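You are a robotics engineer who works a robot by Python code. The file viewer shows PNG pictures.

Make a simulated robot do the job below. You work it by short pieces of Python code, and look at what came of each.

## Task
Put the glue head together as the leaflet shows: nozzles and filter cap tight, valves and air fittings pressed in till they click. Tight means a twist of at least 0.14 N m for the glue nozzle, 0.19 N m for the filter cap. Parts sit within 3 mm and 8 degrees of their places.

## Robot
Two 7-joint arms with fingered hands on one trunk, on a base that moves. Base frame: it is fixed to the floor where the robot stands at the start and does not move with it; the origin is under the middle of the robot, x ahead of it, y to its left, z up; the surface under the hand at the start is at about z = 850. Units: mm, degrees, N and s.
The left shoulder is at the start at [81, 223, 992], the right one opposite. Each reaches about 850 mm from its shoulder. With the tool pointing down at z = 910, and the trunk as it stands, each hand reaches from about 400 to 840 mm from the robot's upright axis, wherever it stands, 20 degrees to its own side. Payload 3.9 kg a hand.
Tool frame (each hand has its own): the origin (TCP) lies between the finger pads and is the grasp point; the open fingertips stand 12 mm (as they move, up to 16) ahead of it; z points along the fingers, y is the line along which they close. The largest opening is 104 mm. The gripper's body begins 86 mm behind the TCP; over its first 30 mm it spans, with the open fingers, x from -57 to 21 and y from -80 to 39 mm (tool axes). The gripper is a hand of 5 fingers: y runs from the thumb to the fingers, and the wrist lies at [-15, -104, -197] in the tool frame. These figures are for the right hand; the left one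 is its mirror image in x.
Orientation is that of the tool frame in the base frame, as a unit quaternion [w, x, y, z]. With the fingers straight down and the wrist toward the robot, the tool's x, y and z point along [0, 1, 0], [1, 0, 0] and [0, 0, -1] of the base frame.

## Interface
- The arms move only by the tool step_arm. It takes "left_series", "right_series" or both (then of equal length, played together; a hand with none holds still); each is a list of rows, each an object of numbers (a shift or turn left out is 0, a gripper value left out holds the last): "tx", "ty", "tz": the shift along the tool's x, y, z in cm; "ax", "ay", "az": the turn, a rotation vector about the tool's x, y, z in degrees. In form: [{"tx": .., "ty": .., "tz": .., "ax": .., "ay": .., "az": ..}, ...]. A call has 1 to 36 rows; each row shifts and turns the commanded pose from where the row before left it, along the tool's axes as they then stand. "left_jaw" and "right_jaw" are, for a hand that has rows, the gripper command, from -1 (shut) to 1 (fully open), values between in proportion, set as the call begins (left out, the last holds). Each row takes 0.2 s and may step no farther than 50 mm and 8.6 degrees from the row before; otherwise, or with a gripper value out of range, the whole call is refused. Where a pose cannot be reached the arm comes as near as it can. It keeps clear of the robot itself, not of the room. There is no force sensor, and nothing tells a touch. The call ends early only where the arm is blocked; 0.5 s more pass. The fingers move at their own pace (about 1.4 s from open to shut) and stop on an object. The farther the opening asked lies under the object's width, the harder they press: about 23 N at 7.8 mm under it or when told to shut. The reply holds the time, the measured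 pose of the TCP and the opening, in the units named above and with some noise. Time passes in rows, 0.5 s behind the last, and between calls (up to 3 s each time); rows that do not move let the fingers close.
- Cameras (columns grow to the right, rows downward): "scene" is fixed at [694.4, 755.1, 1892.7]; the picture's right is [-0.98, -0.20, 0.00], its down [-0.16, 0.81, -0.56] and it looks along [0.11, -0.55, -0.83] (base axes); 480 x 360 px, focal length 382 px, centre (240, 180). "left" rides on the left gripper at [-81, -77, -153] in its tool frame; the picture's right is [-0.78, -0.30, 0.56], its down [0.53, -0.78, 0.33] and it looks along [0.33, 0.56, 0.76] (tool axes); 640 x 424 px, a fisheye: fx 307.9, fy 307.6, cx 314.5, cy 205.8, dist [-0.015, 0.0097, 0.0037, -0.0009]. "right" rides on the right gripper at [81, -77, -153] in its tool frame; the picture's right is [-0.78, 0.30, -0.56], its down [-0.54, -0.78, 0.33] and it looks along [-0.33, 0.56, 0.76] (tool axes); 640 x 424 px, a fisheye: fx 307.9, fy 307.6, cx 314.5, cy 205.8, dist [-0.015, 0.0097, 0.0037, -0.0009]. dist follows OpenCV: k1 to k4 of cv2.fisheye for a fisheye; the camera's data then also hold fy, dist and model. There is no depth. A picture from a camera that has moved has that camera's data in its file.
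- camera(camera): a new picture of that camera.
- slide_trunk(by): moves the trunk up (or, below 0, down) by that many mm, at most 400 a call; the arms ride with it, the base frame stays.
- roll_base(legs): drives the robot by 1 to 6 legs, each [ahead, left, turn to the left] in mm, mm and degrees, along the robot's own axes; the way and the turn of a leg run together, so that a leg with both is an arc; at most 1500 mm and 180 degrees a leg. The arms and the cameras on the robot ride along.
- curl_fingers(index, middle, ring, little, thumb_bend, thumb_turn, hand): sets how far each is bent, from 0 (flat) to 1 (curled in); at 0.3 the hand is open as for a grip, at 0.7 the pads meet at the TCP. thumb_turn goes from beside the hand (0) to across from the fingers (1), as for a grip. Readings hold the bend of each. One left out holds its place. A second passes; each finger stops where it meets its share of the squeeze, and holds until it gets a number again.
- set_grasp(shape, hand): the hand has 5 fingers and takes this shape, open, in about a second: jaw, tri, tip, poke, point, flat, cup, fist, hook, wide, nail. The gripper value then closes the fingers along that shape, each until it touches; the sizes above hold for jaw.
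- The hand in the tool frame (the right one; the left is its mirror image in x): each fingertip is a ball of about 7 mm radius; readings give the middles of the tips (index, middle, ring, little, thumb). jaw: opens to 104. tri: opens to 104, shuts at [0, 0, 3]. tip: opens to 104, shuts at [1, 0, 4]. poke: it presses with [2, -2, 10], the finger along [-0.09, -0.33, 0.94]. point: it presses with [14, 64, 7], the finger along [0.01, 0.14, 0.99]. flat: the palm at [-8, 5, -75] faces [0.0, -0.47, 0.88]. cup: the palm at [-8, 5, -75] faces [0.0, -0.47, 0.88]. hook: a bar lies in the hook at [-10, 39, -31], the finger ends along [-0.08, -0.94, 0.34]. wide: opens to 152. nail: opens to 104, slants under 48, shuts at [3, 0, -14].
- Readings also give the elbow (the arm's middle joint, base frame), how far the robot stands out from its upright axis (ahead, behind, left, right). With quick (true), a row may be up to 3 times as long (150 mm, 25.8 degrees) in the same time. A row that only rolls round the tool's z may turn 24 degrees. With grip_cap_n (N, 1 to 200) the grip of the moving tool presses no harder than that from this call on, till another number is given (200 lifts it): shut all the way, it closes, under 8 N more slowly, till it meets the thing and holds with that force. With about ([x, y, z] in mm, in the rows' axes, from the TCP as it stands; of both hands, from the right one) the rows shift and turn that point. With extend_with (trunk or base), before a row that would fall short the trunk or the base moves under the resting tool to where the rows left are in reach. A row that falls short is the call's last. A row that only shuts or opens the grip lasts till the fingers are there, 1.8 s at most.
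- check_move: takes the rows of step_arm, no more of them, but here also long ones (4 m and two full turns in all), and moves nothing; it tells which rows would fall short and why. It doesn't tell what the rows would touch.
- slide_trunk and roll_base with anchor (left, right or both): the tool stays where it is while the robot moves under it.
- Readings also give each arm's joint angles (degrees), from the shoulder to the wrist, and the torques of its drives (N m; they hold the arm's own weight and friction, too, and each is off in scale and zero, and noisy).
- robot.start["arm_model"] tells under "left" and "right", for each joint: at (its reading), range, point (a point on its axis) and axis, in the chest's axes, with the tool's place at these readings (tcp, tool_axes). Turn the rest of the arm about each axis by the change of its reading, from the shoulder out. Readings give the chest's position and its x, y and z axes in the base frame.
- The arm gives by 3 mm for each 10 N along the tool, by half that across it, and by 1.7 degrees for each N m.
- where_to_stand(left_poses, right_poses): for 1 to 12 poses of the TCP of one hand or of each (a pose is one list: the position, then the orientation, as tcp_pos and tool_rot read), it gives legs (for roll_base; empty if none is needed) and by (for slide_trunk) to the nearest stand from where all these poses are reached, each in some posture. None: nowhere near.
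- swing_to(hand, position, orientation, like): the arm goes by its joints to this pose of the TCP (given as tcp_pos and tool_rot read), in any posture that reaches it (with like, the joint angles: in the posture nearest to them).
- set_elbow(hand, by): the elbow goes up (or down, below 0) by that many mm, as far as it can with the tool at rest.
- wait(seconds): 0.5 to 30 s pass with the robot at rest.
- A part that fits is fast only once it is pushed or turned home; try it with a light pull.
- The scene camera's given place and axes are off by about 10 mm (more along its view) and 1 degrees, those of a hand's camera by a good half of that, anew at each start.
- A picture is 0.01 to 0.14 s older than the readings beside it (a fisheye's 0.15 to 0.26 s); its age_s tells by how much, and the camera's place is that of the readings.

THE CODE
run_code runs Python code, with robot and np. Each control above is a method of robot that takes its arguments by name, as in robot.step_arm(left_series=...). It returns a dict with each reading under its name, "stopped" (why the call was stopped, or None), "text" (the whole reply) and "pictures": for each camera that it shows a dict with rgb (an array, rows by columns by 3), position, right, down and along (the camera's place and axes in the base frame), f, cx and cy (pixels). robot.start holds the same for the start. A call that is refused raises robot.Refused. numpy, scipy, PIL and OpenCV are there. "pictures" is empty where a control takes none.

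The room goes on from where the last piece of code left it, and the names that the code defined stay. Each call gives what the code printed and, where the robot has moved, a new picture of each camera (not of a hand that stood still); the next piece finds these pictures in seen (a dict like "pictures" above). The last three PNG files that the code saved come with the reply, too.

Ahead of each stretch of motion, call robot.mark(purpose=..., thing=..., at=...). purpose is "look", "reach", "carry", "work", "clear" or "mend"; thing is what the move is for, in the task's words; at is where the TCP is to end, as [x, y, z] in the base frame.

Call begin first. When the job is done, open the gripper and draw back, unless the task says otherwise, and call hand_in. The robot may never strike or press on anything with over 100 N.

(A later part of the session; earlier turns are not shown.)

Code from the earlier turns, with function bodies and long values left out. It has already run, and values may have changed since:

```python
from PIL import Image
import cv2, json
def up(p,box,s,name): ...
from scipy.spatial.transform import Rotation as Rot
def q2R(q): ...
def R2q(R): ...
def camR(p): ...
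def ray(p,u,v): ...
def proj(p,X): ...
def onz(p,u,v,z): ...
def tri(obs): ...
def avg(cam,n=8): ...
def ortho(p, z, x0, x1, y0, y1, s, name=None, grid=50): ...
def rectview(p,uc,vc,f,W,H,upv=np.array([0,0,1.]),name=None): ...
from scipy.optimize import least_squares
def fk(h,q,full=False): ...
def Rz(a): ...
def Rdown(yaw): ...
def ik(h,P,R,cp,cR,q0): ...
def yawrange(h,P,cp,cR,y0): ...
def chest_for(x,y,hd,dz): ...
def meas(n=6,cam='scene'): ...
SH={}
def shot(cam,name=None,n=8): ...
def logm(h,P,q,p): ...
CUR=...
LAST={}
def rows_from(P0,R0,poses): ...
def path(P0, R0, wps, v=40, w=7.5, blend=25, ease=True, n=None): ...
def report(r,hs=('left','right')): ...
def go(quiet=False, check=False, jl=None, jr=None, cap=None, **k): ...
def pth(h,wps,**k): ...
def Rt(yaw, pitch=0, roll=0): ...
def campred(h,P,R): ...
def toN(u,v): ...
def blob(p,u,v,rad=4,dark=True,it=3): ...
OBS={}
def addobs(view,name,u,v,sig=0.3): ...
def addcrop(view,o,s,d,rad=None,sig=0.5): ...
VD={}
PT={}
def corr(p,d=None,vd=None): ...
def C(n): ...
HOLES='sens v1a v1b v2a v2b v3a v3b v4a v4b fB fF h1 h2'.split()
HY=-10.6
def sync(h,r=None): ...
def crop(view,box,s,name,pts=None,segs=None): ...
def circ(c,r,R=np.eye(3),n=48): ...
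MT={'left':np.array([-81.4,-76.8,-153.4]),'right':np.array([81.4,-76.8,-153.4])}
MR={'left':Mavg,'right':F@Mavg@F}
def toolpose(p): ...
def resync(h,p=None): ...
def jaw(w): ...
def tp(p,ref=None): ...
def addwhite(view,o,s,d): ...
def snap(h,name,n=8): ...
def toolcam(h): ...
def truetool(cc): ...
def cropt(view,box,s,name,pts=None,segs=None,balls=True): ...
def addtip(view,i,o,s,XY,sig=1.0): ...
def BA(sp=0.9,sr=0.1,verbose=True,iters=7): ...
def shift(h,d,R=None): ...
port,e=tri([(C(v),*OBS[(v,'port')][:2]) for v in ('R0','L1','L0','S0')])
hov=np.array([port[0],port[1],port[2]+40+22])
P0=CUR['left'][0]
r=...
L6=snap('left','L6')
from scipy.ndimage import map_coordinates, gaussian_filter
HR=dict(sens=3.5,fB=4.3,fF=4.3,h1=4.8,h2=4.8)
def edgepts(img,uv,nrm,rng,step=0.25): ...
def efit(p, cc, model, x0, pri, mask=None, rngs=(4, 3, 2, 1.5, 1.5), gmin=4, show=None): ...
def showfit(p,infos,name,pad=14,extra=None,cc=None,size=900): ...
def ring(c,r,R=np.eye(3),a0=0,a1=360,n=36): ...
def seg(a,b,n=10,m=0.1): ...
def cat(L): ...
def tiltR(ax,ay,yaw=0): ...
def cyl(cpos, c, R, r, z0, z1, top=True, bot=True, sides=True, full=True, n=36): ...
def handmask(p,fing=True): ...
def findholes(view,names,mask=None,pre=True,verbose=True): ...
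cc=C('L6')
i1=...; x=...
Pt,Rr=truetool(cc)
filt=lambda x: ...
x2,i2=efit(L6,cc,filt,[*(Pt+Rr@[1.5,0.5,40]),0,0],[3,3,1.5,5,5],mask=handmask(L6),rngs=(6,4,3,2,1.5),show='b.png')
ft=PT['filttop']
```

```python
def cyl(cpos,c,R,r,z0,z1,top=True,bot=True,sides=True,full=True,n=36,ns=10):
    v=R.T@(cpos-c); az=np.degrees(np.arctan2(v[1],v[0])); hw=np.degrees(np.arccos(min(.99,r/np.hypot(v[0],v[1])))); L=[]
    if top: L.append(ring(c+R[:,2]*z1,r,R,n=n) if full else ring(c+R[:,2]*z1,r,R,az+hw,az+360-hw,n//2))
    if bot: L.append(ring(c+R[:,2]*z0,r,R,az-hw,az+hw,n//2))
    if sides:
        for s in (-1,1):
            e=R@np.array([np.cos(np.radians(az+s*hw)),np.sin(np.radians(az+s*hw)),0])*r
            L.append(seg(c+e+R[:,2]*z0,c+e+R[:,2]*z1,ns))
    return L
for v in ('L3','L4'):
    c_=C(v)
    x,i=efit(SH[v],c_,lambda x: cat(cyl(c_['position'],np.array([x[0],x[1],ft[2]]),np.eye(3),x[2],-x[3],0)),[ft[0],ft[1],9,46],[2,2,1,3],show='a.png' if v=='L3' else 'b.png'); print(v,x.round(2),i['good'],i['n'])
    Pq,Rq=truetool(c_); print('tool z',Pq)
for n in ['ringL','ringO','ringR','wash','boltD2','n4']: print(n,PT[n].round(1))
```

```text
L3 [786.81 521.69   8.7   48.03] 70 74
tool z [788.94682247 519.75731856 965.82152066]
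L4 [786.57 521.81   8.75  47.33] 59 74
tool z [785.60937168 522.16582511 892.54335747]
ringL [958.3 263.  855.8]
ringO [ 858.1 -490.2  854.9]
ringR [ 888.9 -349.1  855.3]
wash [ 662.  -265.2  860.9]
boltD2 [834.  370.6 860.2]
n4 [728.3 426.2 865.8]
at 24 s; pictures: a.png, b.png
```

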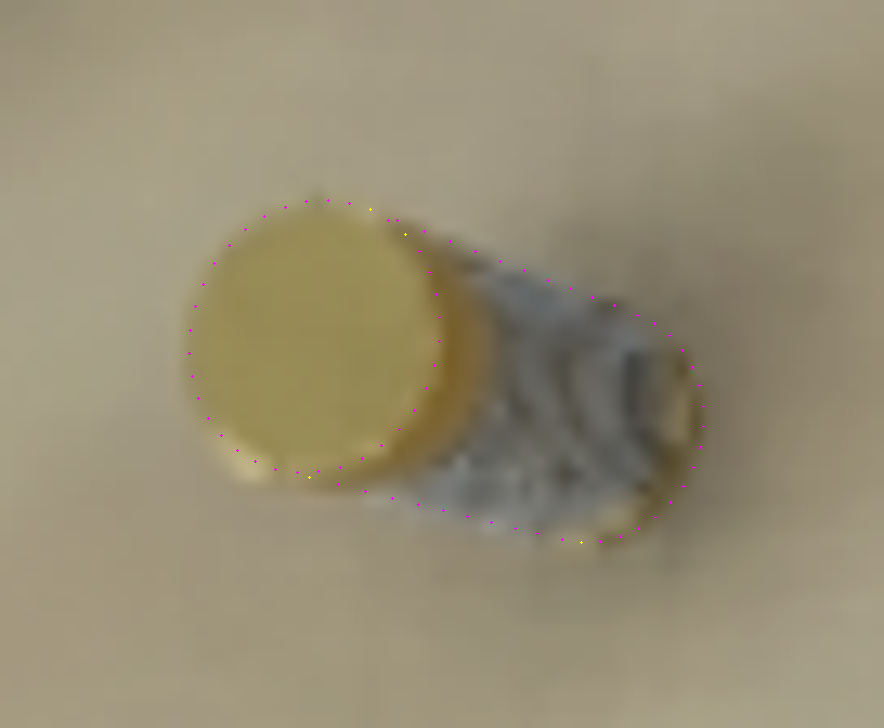

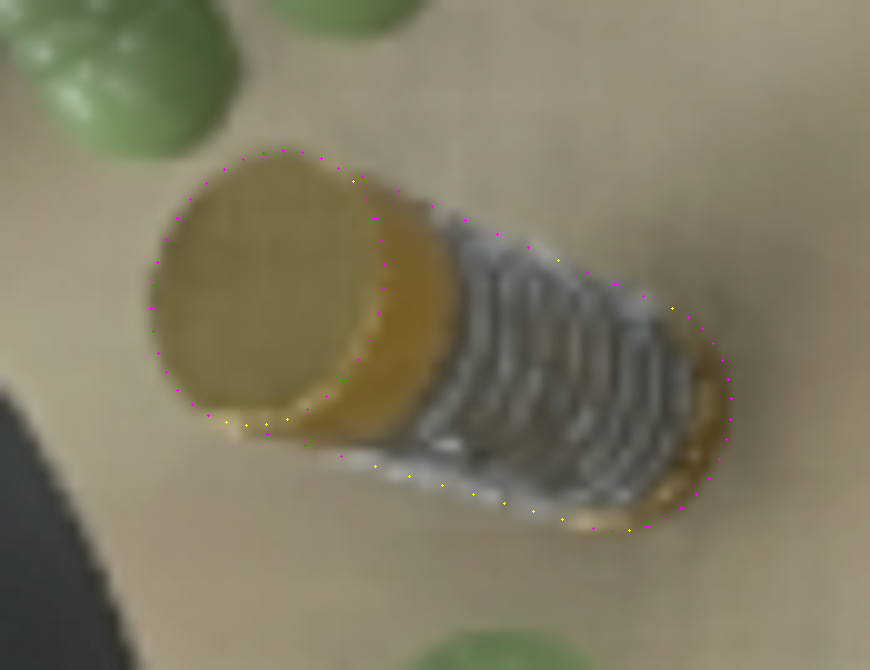

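```python
filt=lambda x: cat(cyl(cc['position'],x[:3],tiltR(x[3],x[4]),8.8,0,47.7))
x2,i2=efit(L6,cc,filt,[933.4,149,933.6,-1,-1],[3,3,0.5,5,5],mask=handmask(L6),rngs=(4,3,2,1.5),show='b.png'); print(x2,i2['good'],i2['n'],Pt,Rr.T@(x2[:3]+tiltR(*x2[3:])[:,2]*38-Pt))
print(Rot.from_matrix(Rr@Rt(HY).T).as_rotvec(degrees=True))
```

```text
[933.65109884 149.02536444 933.52779904  -0.998739    -3.92972553] 42 45 [929.61165    146.75970479 975.93822818] [3.13281388 0.85983131 4.51403073]
[ 0.14669903 -0.04020323 -0.21008542]
at 24 s; pictures: b.png
```

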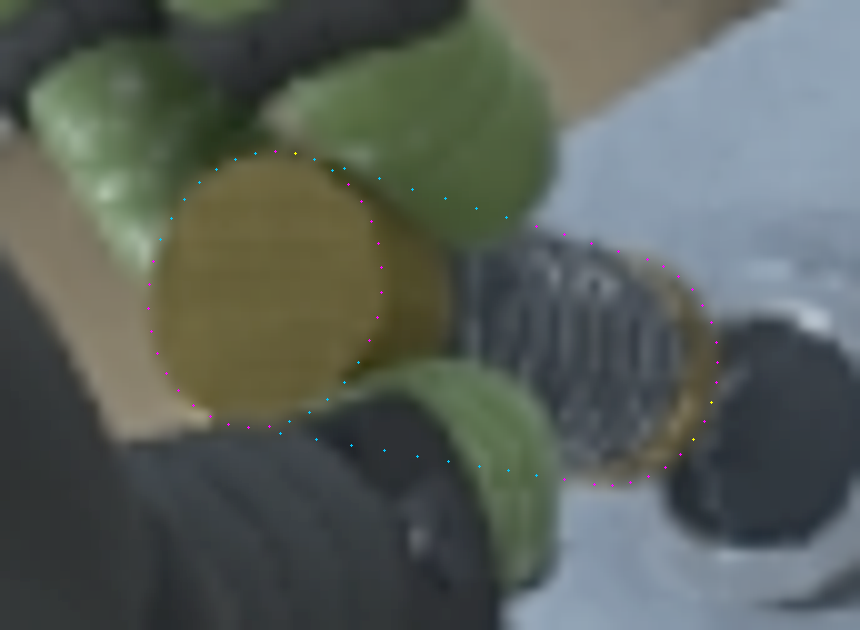

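```python
PORT=np.array([929.5,147.2,915.95])
def aligned(h,tip,Rp,tgt,Rg=None,actual=None):
    # new commanded pose so that the held part goes from (tip,Rp) to (tgt,Rg); Rg None: only upright
    if Rg is None:
        a=np.cross(Rp[:,2],[0,0,1.]); D=Rot.from_rotvec(a).as_matrix()
    else: D=Rg@Rp.T
    Pa=CUR[h][0] if actual is None else actual
    return CUR[h][0]+(np.array(tgt)+D@(Pa-tip)-Pa),D@CUR[h][1]
T=aligned('left',x2[:3],tiltR(*x2[3:]),PORT+[0,0,3.5],actual=Pt)
robot.mark(purpose='carry',thing='filter',at=list(T[0]))
r=go(left=pth('left',[T],v=6,w=2)); print(r['left_fingertips'])
def pnp(view,sp=1.0,sr=0.12):
    o=[(n,*OBS[(v,n)]) for v,n in OBS if v==view and n in PT]; X=np.array([PT[a[0]] for a in o]); b=np.array([a[1:] for a in o],float)
    s=least_squares(lambda y: np.r_[((proj(corr(SH[view],None,y),X)-b[:,:2])/b[:,2:]).ravel(),y/np.array([sp]*3+[sr]*3)],np.zeros(6))
    VD[view]=s.x; e=proj(C(view),X)-b[:,:2]; print('pnp',view,len(o),'rms',np.sqrt((e**2).mean()).round(2),s.x.round(2))
def loc(view,names=None,mask=None):
    names=names or FREE
    findholes(view,names,mask,verbose=False); pnp(view); findholes(view,names,mask,verbose=False); pnp(view); return C(view)
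FREE=list(HOLES)
L7=snap('left','L7'); cc=loc('L7'); Pt,Rr=truetool(cc)
x3,i2=efit(L7,cc,filt,[*(PORT+[0,0,3.5]),0,0],[3,3,0.5,5,5],mask=handmask(L7),rngs=(4,3,2,1.5)); print(x3[:3]-PORT,x3[3:],i2['good'],i2['n'],Pt,Rr.T@(x3[:3]+tiltR(*x3[3:])[:,2]*38-Pt))
showfit(L7,[i2],'a.png',extra=[circ(PORT,9.75),circ(PORT,13.85)],cc=cc)
```

```text
left P [927.2 145.1 961.6] err [-2.   0.1 -0.7] rerr [-0.  -0.1 -0.4] w 8.6 q [84.8, 56.2, -81.9, 95.6, 64.9, -66.5, 40.9] tq [13.14, 1.44, 6.9, 0.27, -0.5, 0.58, 0.05] elb [620.2, 387.2, 1158.3]
t 24.6 stopped None chest [314.3, -56.8, 1180.1]
[[-9.0, 8.4, 5.1], [8.8, 12.9, 2.8], [25.3, -4.9, -64.8], [36.6, -5.4, -69.9], [0.3, -13.3, 3.1]]
pnp L7 11 rms 0.58 [ 0.67 -0.06  1.8  -0.11 -0.23  0.02]
pnp L7 12 rms 0.1 [ 0.92 -0.11  2.02 -0.14 -0.18  0.13]
[-2.9089612  -1.91167066  4.12741344] [-3.48700089  4.25746153] 47 50 [928.48528075 144.64937889 963.39154055] [3.04694179 0.71439508 5.46669537]
at 25 s; pictures: scene, left, a.png
```

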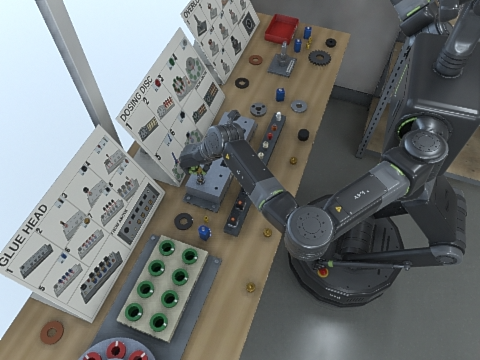

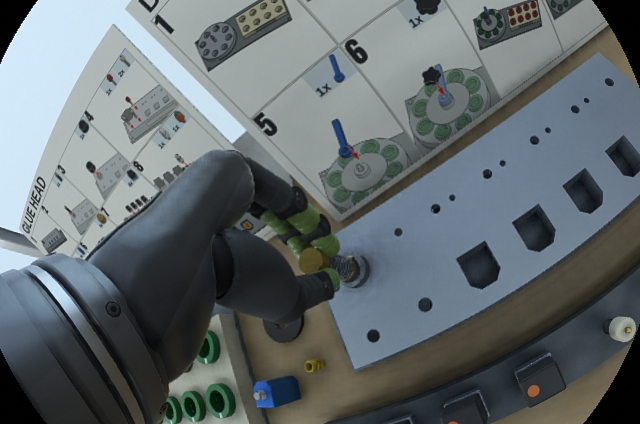

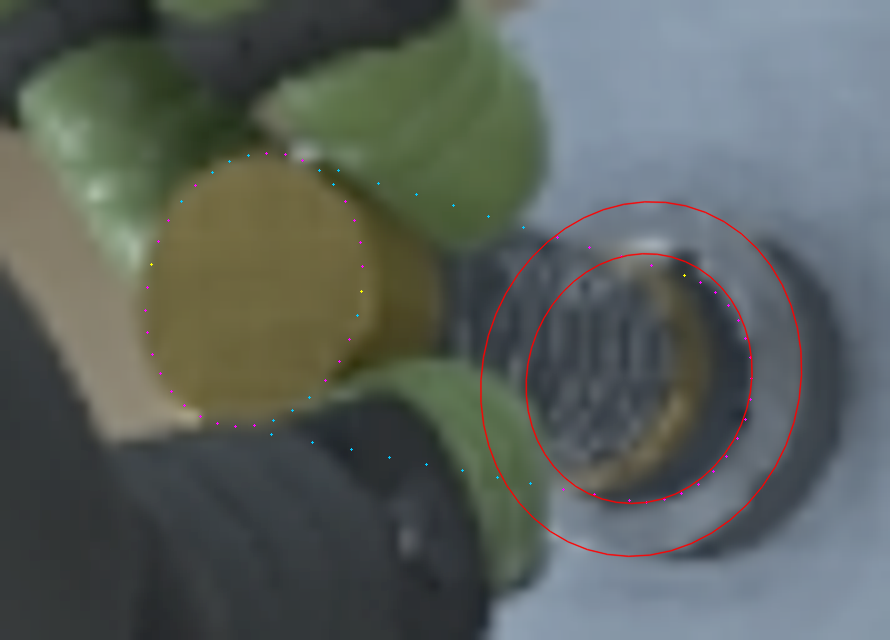

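```python
BA(verbose=['L6','L7'])
def headframe():
    A=np.array([PT[f'v{i}{c}'] for i in range(1,5) for c in 'ab']); o=A.mean(0); u=np.linalg.svd(A-o)[2][0]; u[2]=0; u/=np.linalg.norm(u); u*=np.sign(u[1])
    return o,np.degrees(np.arctan2(-u[0],u[1]))
o,hy=headframe(); print(o,hy)
for n in HOLES+['port']: print(n,(Rz(hy).T@(PT[n]-PT['v1a'])).round(2))
print((Rz(hy).T@(PORT-PT['v1a'])).round(2))
c6=C('L6'); c7=C('L7')
def carryover(ca,cb,X,R):
    M=camR(cb)@camR(ca).T; return cb['position']+M@(X-ca['position']),M@R
cc=c6; x2,i2=efit(L6,cc,filt,x2,[3,3,0.5,5,5],mask=handmask(L6),rngs=(2,1.5))
xp,i1=efit(L6,cc,lambda x: cat([ring(x[:3],x[3]),ring(x[:3],x[4])]+cyl(cc['position'],x[:3],np.eye(3),x[4],PT['sens'][2]-x[2],0,top=False,sides=False)),[*PORT,9.75,14],[3,3,3,1,1],rngs=(2,1.5)); print(xp)
tip,Rp=carryover(c6,c7,x2[:3],tiltR(*x2[3:])); print(tip-xp[:3],Rot.from_matrix(Rp).as_rotvec(degrees=True))
crop('L7',(295,235,385,300),11,'a.png',[],[circ(tip,8.8,Rp),circ(xp[:3],9.75)])
```

```text
L6 12 rms 0.05 vd [ 0.06  0.45 -0.29  0.01  0.04  0.02] []
L7 12 rms 0.05 vd [ 0.74 -0.2   1.46 -0.1  -0.09  0.09] []
tips [[-1.1, -0.2], [0.5, 0.5], [-1.1, -0.1], [1.4, -0.9]]
left [-2.14  0.26 -7.54 -0.06 -0.32 -0.45] +- [0.52 0.52 1.82 0.1  0.1  0.1 ]
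right [-1.96  0.36  4.42 -0.59 -0.57  0.15] +- [1.73 1.64 1.88 0.15 0.14 0.11]
scene [-12.13  -7.29  15.74  -1.49   1.2    0.75] +- [4.45 4.1  2.62 0.21 0.23 0.17]
[908.52218277 -11.12456023 906.37573641] -10.481299106019936
sens [-0.08 33.84 -0.  ]
v1a [0. 0. 0.]
v1b [ -0.03 -15.13  -0.  ]
v2a [ -0.06 -48.01  -0.  ]
v2b [ -0.07 -62.91  -0.  ]
v3a [ -0.02 -95.82  -0.  ]
v3b [  -0.01 -110.82   -0.  ]
v4a [  -0.03 -143.69   -0.  ]
v4b [  -0.03 -158.71   -0.  ]
fB [  -0.03 -191.68   -0.  ]
fF [ -54.96 -191.51    0.  ]
h1 [-62.99  85.83  -0.  ]
h2 [-58.94  39.83  -0.  ]
port [-8.18 80.04  7.33]
[-8.2  80.11  9.57]
[928.60279484 147.05320122 916.06768069   9.82615848  13.93768671]
[0.30038753 0.23964809 4.74210663] [-0.1961875  -0.08845476  0.08517233]
at 25 s; pictures: a.png
```

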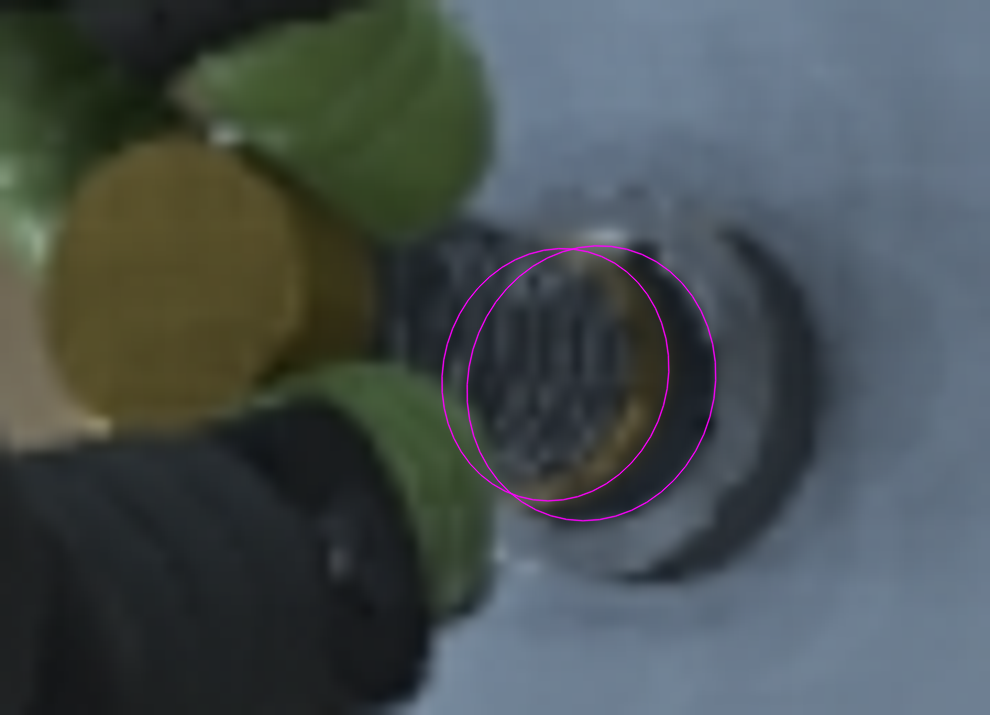

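```python
def down(h,steps,dxy=(0,0),R=None):
    out=[]; P=CUR[h][0]+[dxy[0],dxy[1],0]
    for s in steps: P=P+[0,0,-s]; out.append((P,CUR[h][1] if R is None else R))
    return out
ps_=down('left',[2.5,2.5,3,5,7,7,5],(-0.2,-0.2))
robot.mark(purpose='carry',thing='filter',at=list(ps_[-1][0]))
r=go(left=ps_); print(r['left_fingertips'])
L8=snap('left','L8'); c8=loc('L8')
tip,Rp=carryover(c6,c8,x2[:3],tiltR(*x2[3:])); print(tip-xp[:3],Rot.from_matrix(Rp).as_rotvec(degrees=True))
crop('L8',(285,225,375,305),11,'a.png',[],[circ(tip+Rp[:,2]*47.7,8.8,Rp),circ(xp[:3],13.9)])
```

```text
left P [927.9 142.8 928.8] err [-1.1 -2.  -1.5] rerr [-0.  -0.1 -0.4] w 8.6 q [82.7, 56.0, -84.6, 95.2, 62.4, -62.3, 42.7] tq [13.62, 1.93, 7.32, 0.46, -0.34, 0.53, 0.08] elb [622.9, 385.0, 1144.9]
t 26.3 stopped None chest [315.1, -56.4, 1177.4]
[[-9.0, 8.4, 5.1], [8.8, 12.9, 2.8], [24.9, -3.8, -65.6], [36.6, -5.4, -69.9], [0.3, -13.3, 3.1]]
pnp L8 12 rms 0.07 [ 0.14  1.06  2.92 -0.05  0.06  0.09]
pnp L8 12 rms 0.07 [ 0.14  1.06  2.92 -0.05  0.06  0.09]
[ -0.22514251  -0.34597016 -26.62139496] [-0.14583377 -0.10931944  0.00491892]
at 26 s; pictures: scene, left, a.png
```

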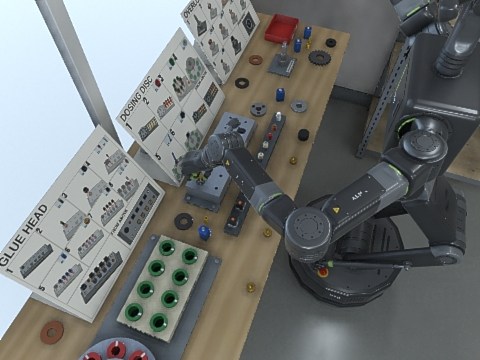

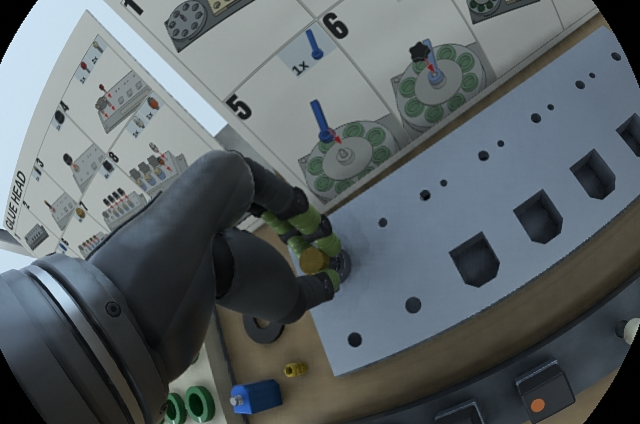

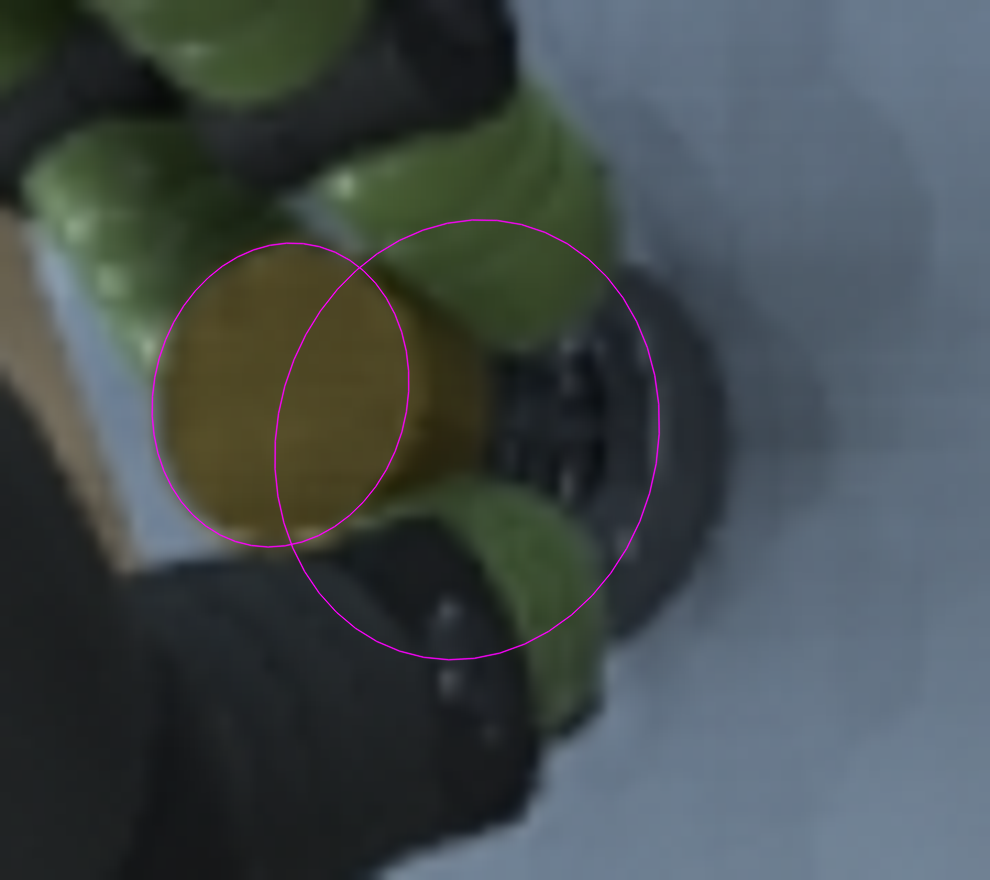

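```python
go(left=down('left',[2.5]),quiet=True)
robot.mark(purpose='clear',thing='filter',at=list(CUR['left'][0]+[0,0,55]))
go(left=down('left',[0]),jl=jaw(36),quiet=True)
r=go(left=pth('left',[(CUR['left'][0]+[0,0,55],Rt(HY))],v=22),jl=jaw(70))
L9=snap('left','L9'); c9=loc('L9')
PORT=xp[:3].copy()
x,i=efit(L9,c9,lambda x: ring(PORT+x,8.8),[0,0,8],[.5,.5,8],rngs=(6,4,3,2,1.5)); print(x,i['good'])
showfit(L9,[i],'a.png',pad=25,extra=[circ(PORT,13.9)],cc=c9)
print(truetool(c9)[0]-CUR['left'][0])
```

```text
left P [926.5 144.2 982.3] err [-2.5 -0.6 -0.5] rerr [ 0.2 -0.3 -0.3] w 71.1 q [86.0, 58.3, -81.2, 99.4, 62.8, -65.6, 43.2] tq [13.34, 0.7, 7.69, 0.05, -0.42, 0.5, -0.05] elb [611.2, 392.8, 1159.2]
t 29.9 stopped None chest [314.7, -56.9, 1178.9]
pnp L9 12 rms 0.06 [ 0.4  -0.07 -1.59  0.06  0.05  0.02]
pnp L9 12 rms 0.06 [ 0.4  -0.07 -1.59  0.06  0.05  0.02]
[ 0.54585942 -0.40445647  9.19920363] 36
[-2.79921275 -0.55472374 -2.30867497]
at 30 s; pictures: scene, left, a.png
```

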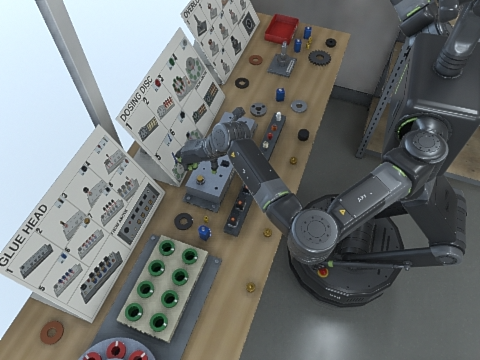

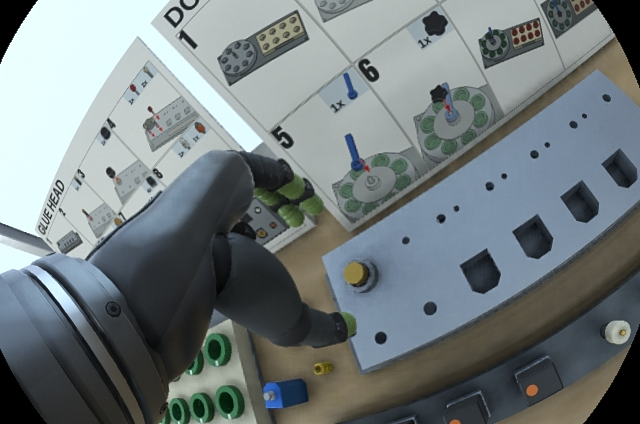

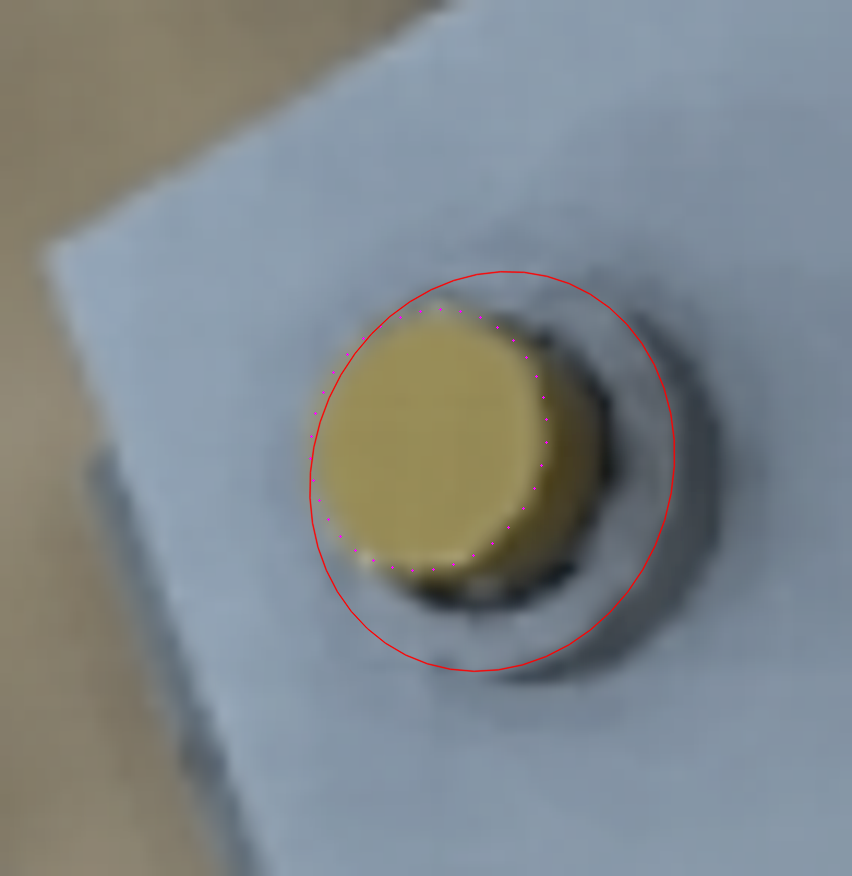

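```python
BA(verbose=['L6','L7','L8','L9'])
ct=PT['captop']; print(ct,PT['sens'],PT['filttop'])
for k,v in enumerate(('L0','R0','L1')):
    c_=C(v)
    x,i=efit(SH[v],c_,lambda x: cat(cyl(c_['position'],np.array([x[0],x[1],852]),np.eye(3),x[2],0,x[3])),[ct[0],ct[1],20,22],[2,2,3,3],gmin=2,rngs=(3,2,1.5,1.5),show='abc'[k]+'.png'); print(v,x.round(2),i['good'],i['n'])
def chk(h,wps,**k):
    ps=path(*CUR[h],wps,v=49,w=8.5,ease=False); 
    # coarse rows for check_move
    idx=np.unique(np.linspace(0,len(ps)-1,min(36,len(ps))).round().astype(int)); ps=[ps[i] for i in idx]
    r=robot.check_move(**{h+'_series':rows_from(*CUR[h],ps)}); return r['text']
for yaw in (-10,-40,-70,-100):
    print(yaw,chk('left',[([720,0,1000],Rt((yaw-10)/2)),([ct[0],ct[1],950],Rt(yaw)),([ct[0],ct[1],868],Rt(yaw))]))
```

```text
L6 12 rms 0.05 vd [-0.01  0.24 -0.56  0.    0.02  0.01] []
L7 12 rms 0.06 vd [ 0.65 -0.41  1.17 -0.1  -0.11  0.07] []
L8 12 rms 0.04 vd [-0.04  0.84  2.59 -0.05  0.02  0.07] []
L9 12 rms 0.05 vd [ 0.29 -0.26 -1.88  0.05  0.02  0.  ] []
tips [[-1.1, -0.3], [0.5, 0.4], [-1.1, -0.2], [1.4, -0.9]]
left [-2.22  0.27 -7.72 -0.07 -0.3  -0.43] +- [0.5  0.51 1.8  0.1  0.09 0.09]
right [-1.71  0.77  4.33 -0.61 -0.58  0.17] +- [1.71 1.62 1.86 0.15 0.14 0.11]
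scene [-12.46  -7.62  15.28  -1.51   1.23   0.77] +- [4.44 4.09 2.6  0.21 0.23 0.17]
[ 633.27779485 -127.2152312   873.8347863 ] [928.98584347  99.99170913 906.15778537] [785.89463219 521.78346658 899.59677376]
L0 [ 632.72 -127.93   18.85   22.64] 72 74
R0 [ 633.23 -127.28   19.25   17.87] 66 74
L1 [ 632.53 -128.2    19.25   19.4 ] 67 73
-10 every row is in reach
left fingertips at the last pose, as now bent (base frame): [[670.0, -143.0, 862.0], [673.0, -126.0, 862.0], [628.0, -101.0, 921.0], [629.0, -90.0, 928.0], [588.0, -120.0, 863.0]]
-40 every row is in reach
left fingertips at the last pose, as now bent (base frame): [[656.0, -161.0, 862.0], [668.0, -148.0, 862.0], [641.0, -104.0, 921.0], [647.0, -95.0, 928.0], [597.0, -100.0, 863.0]]
-70 every row is in reach
left fingertips at the last pose, as now bent (base frame): [[636.0, -170.0, 862.0], [652.0, -164.0, 862.0], [651.0, -112.0, 921.0], [661.0, -108.0, 928.0], [615.0, -87.0, 863.0]]
-100 every row is in reach
left fingertips at the last pose, as now bent (base frame): [[614.0, -167.0, 862.0], [631.0, -170.0, 862.0], [656.0, -125.0, 921.0], [667.0, -126.0, 928.0], [638.0, -85.0, 863.0]]
at 30 s; pictures: scene, a.png, b.png, c.png
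```

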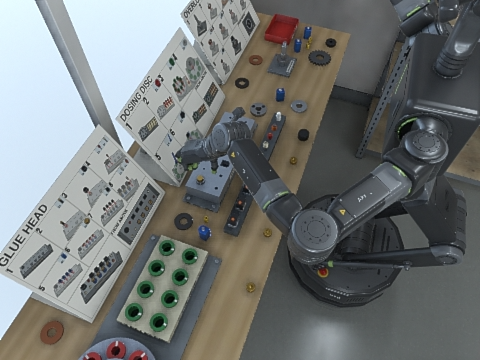

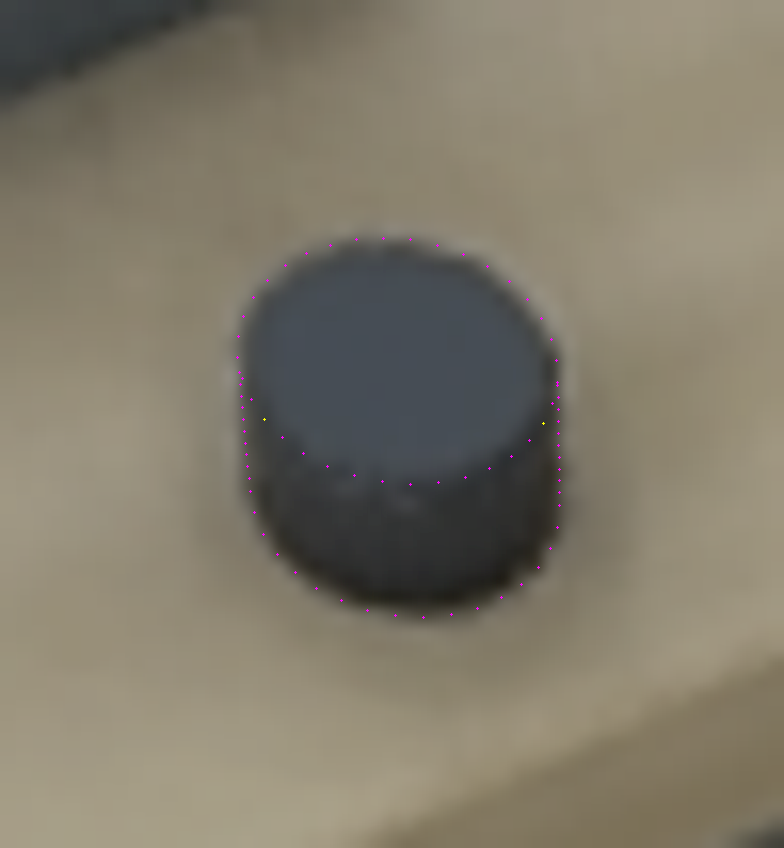

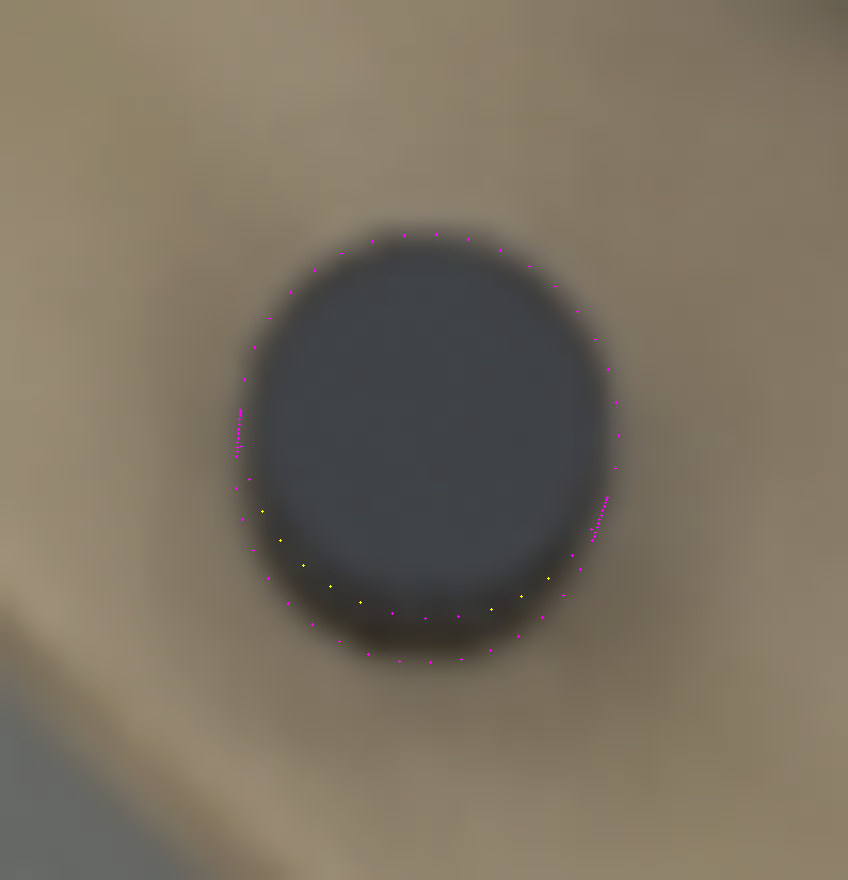

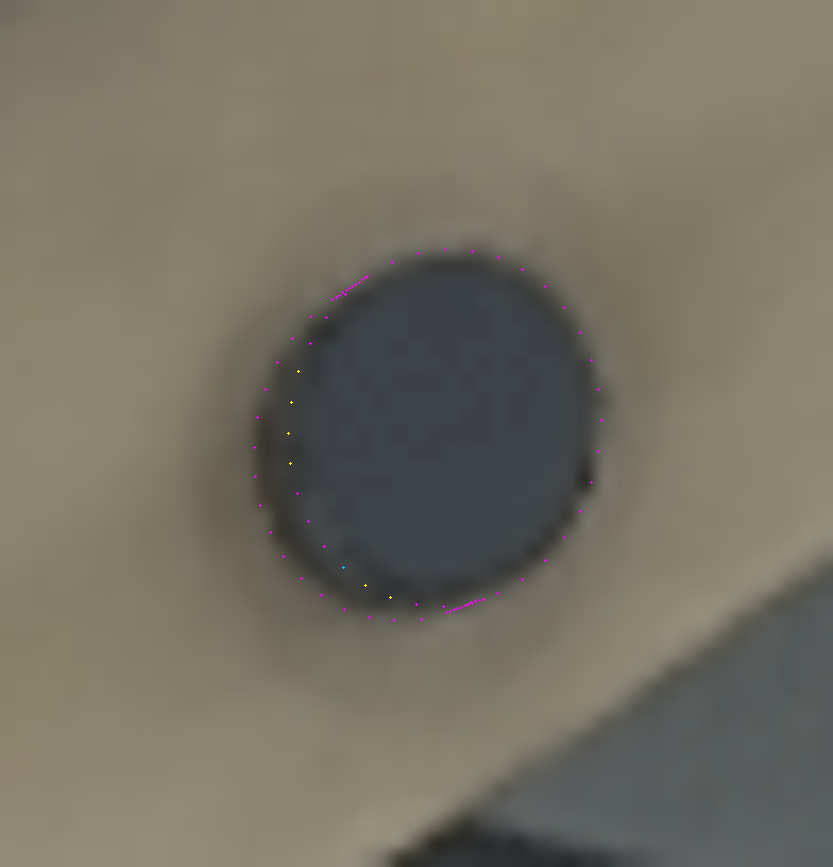

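```python
print(onz(C('L6'),352,229,852),onz(C('L6'),147,17,1100))
OFF={'left':np.array([-2.3,-0.5,-1.0]),'right':np.zeros(3)}
cap=np.array([632.8,-127.8,875])
P=cap+[0,0,42]-OFF['left']
robot.mark(purpose='reach',thing='filter cap',at=list(P))
r=go(left=pth('left',[([730,-35,990],Rt(-52)),([P[0]+8,P[1]+8,955],Rt(-70)),(P,Rt(-70))],v=36,w=7),jl=jaw(66))
def snap(h,name,n=8):
    p=shot(h,name,n); r=LAST['r']; p['r']={k:v for k,v in r.items() if k not in('pictures','text')}
    if h!='scene':
        logm(h,r[h+'_tcp_pos'],r[h+'_tool_rot'],p); p['given']=p['position'].copy(); p['cmd']=[CUR[h][0].copy(),CUR[h][1].copy()]
        R=camR(p)@MR[h].T; p['position']=0.4*p['given']+0.6*(np.array(r[h+'_tcp_pos'])+R@MT[h])
    VD.pop(name,None)
    return p
L10=snap('left','L10'); cc=C('L10'); print(truetool(cc)[0]-CUR['left'][0])
x,i=efit(L10,cc,lambda x: cat(cyl(cc['position'],np.array([x[0],x[1],x[4]]),np.eye(3),x[2],0,x[3])),[cap[0],cap[1],19,23,852],[3,3,1,3,.5],gmin=2,rngs=(5,4,3,2,1.5,1.5),show='a.png'); print(x.round(2),i['good'],i['n'])
```

```text
[1003.15079087  144.97521851  852.        ] [1428.75385716  161.53387223 1100.        ]
left P [ 632.  -128.   915.2] err [-3.1 -0.7 -2.8] rerr [ 0.3  0.1 -0.5] w 67.4 q [78.0, 31.9, -90.2, 131.8, 51.6, -64.0, 43.2] tq [10.86, 0.86, 5.88, 1.6, -0.49, 0.71, -0.04] elb [686.5, 271.1, 1105.7]
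t 33.8 stopped None chest [313.8, -58.0, 1177.8]
[-3.24089633 -0.88842128 -2.90643349]
[ 632.2  -125.     18.03   24.48  851.96] 64 74
at 34 s; pictures: scene, left, a.png
```

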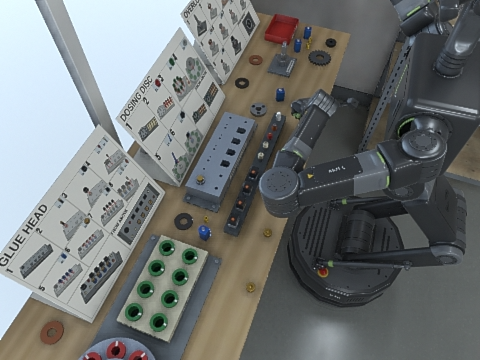

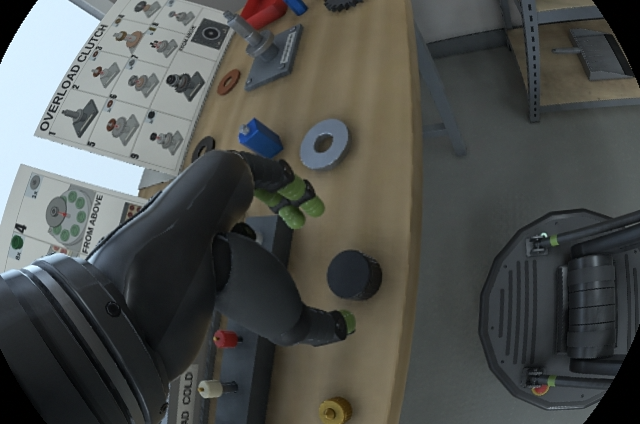

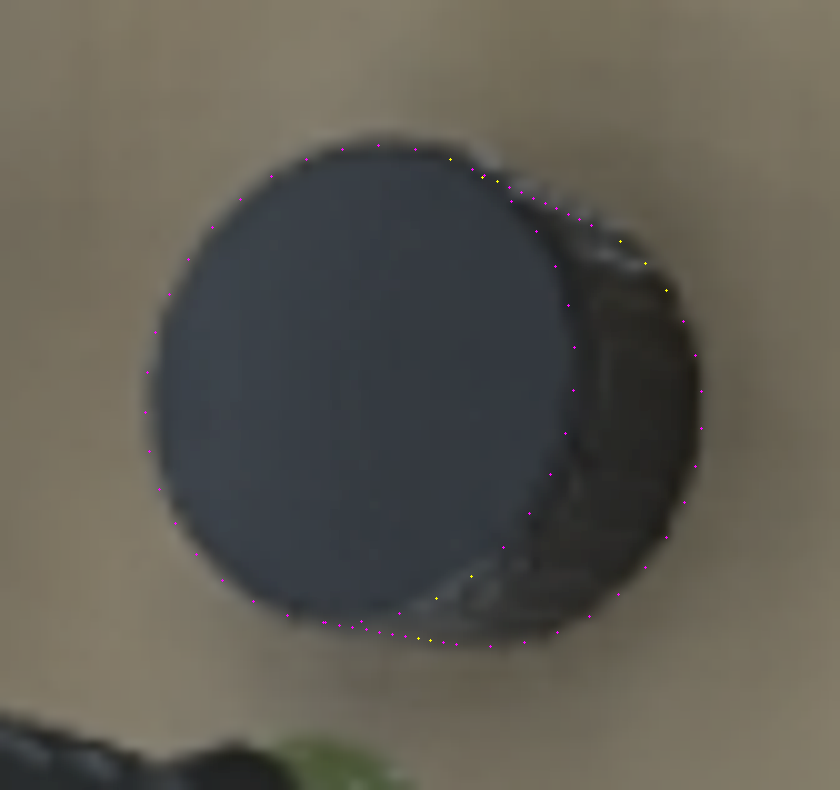

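```python
CAPR,CAPH=18.1,24.4
def rel(view,X): # world offset of X from the true tool in that view
    return np.array(X)-truetool(C(view))[0]
d=rel('L10',[x[0],x[1],870.5]); print(d)
P=CUR['left'][0]+d
robot.mark(purpose='reach',thing='filter cap',at=list(P))
go(left=pth('left',[([P[0],P[1],P[2]+22],Rt(-70)),(P,Rt(-70))],v=14),jl=jaw(56),quiet=True)
r=go(left=down('left',[0]),jl=-1,cap=14); print(r['left_fingertips'])
L11=snap('left','L11')
def tipcircle(t):
    t=np.array(t)[[0,1,4]]; A=2*(t[1:,:2]-t[0,:2]); b=(t[1:,:2]**2).sum(1)-(t[0,:2]**2).sum(); c=np.linalg.solve(A,b); return c.round(2),round(float(np.linalg.norm(t[0,:2]-c)),2),round(float(t[:,2].mean()),2)
print(tipcircle(r['left_fingertips']))
cc=C('L11'); Pt,Rr=truetool(cc)
x,i=efit(L11,cc,lambda x: cat(cyl(cc['position'],x[:3],tiltR(x[3],x[4]),CAPR,0,CAPH)),[Pt[0],Pt[1],852,0,0],[3,3,.7,1,1],gmin=2,mask=handmask(L11),rngs=(5,4,3,2,1.5,1.5),show='a.png'); print(x.round(2),i['good'],i['n'],Rr.T@(x[:3]-Pt))
```

```text
[  0.34158076   3.18898696 -44.59356651]
left P [ 631.3 -123.6  870.5] err [-4.1  0.5 -2.9] rerr [ 0.3  0.1 -0.5] w 32.2 q [72.1, 32.7, -93.6, 129.6, 44.0, -60.9, 42.2] tq [10.97, 0.18, 6.23, 1.86, -0.5, 0.7, 0.01] elb [677.8, 269.7, 1077.0]
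t 36.7 stopped None chest [313.8, -57.9, 1177.8]
[[-9.3, 20.9, 3.3], [9.0, 21.5, 2.9], [24.6, -7.6, -57.5], [36.3, -7.5, -64.0], [-0.7, -23.8, 2.1]]
(array([ 0.56, -0.38]), 23.45, 2.77)
[ 629.45 -120.54  850.96    0.43    1.24] 44 47 [-0.69727031 -3.56063049 19.29208816]
at 37 s; pictures: scene, left, a.png
```

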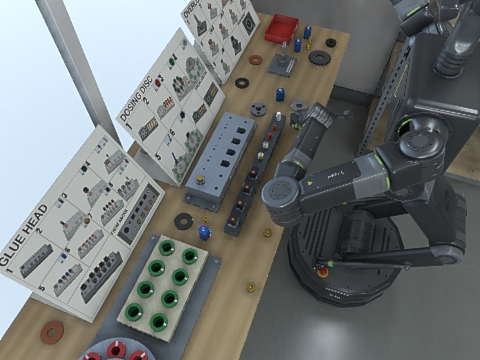

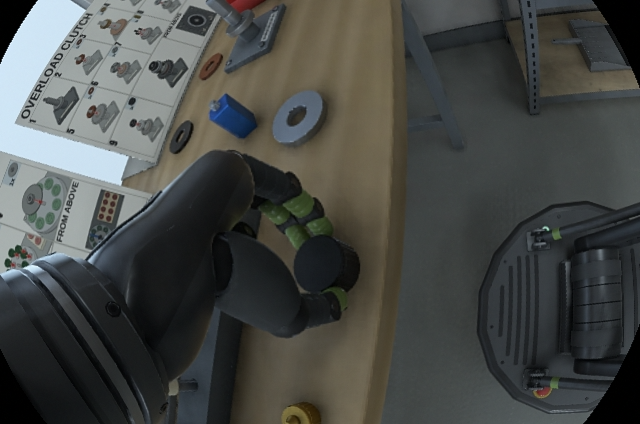

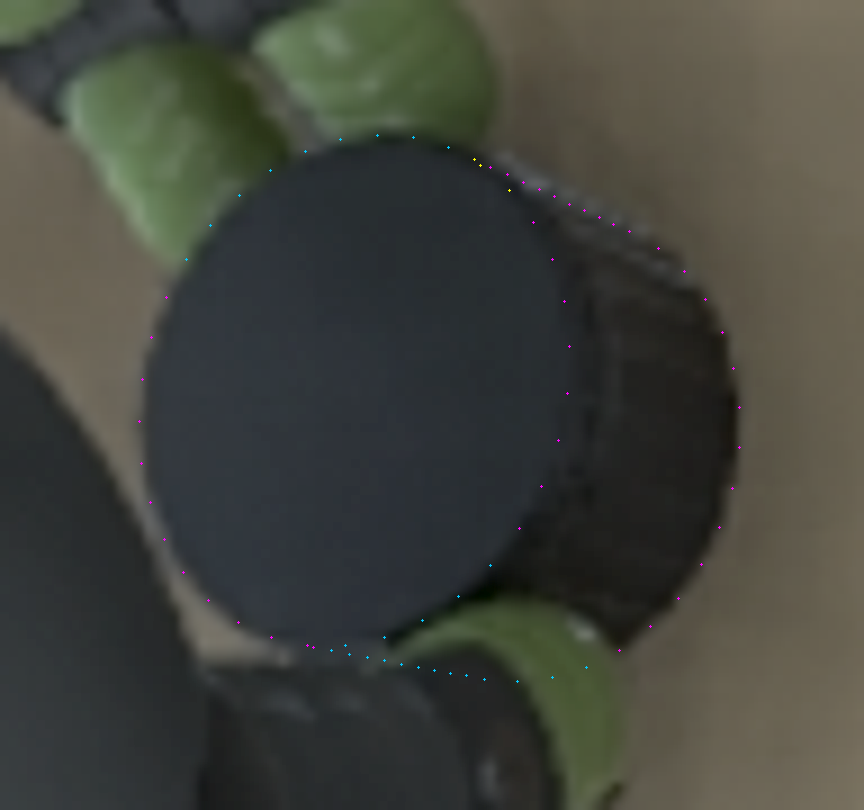

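```python
names=['wash','m2top','n1','ringR','ringO','orange','hub']
crop('L10',(170,60,400,424),3.5,'a.png',[PT[n] for n in names])
crop('L11',(150,40,380,424),3.5,'b.png',[PT[n] for n in names])
cropt('L11',(270,200,380,330),8,'c.png')
```

```text
at 37 s; pictures: a.png, b.png, c.png
```

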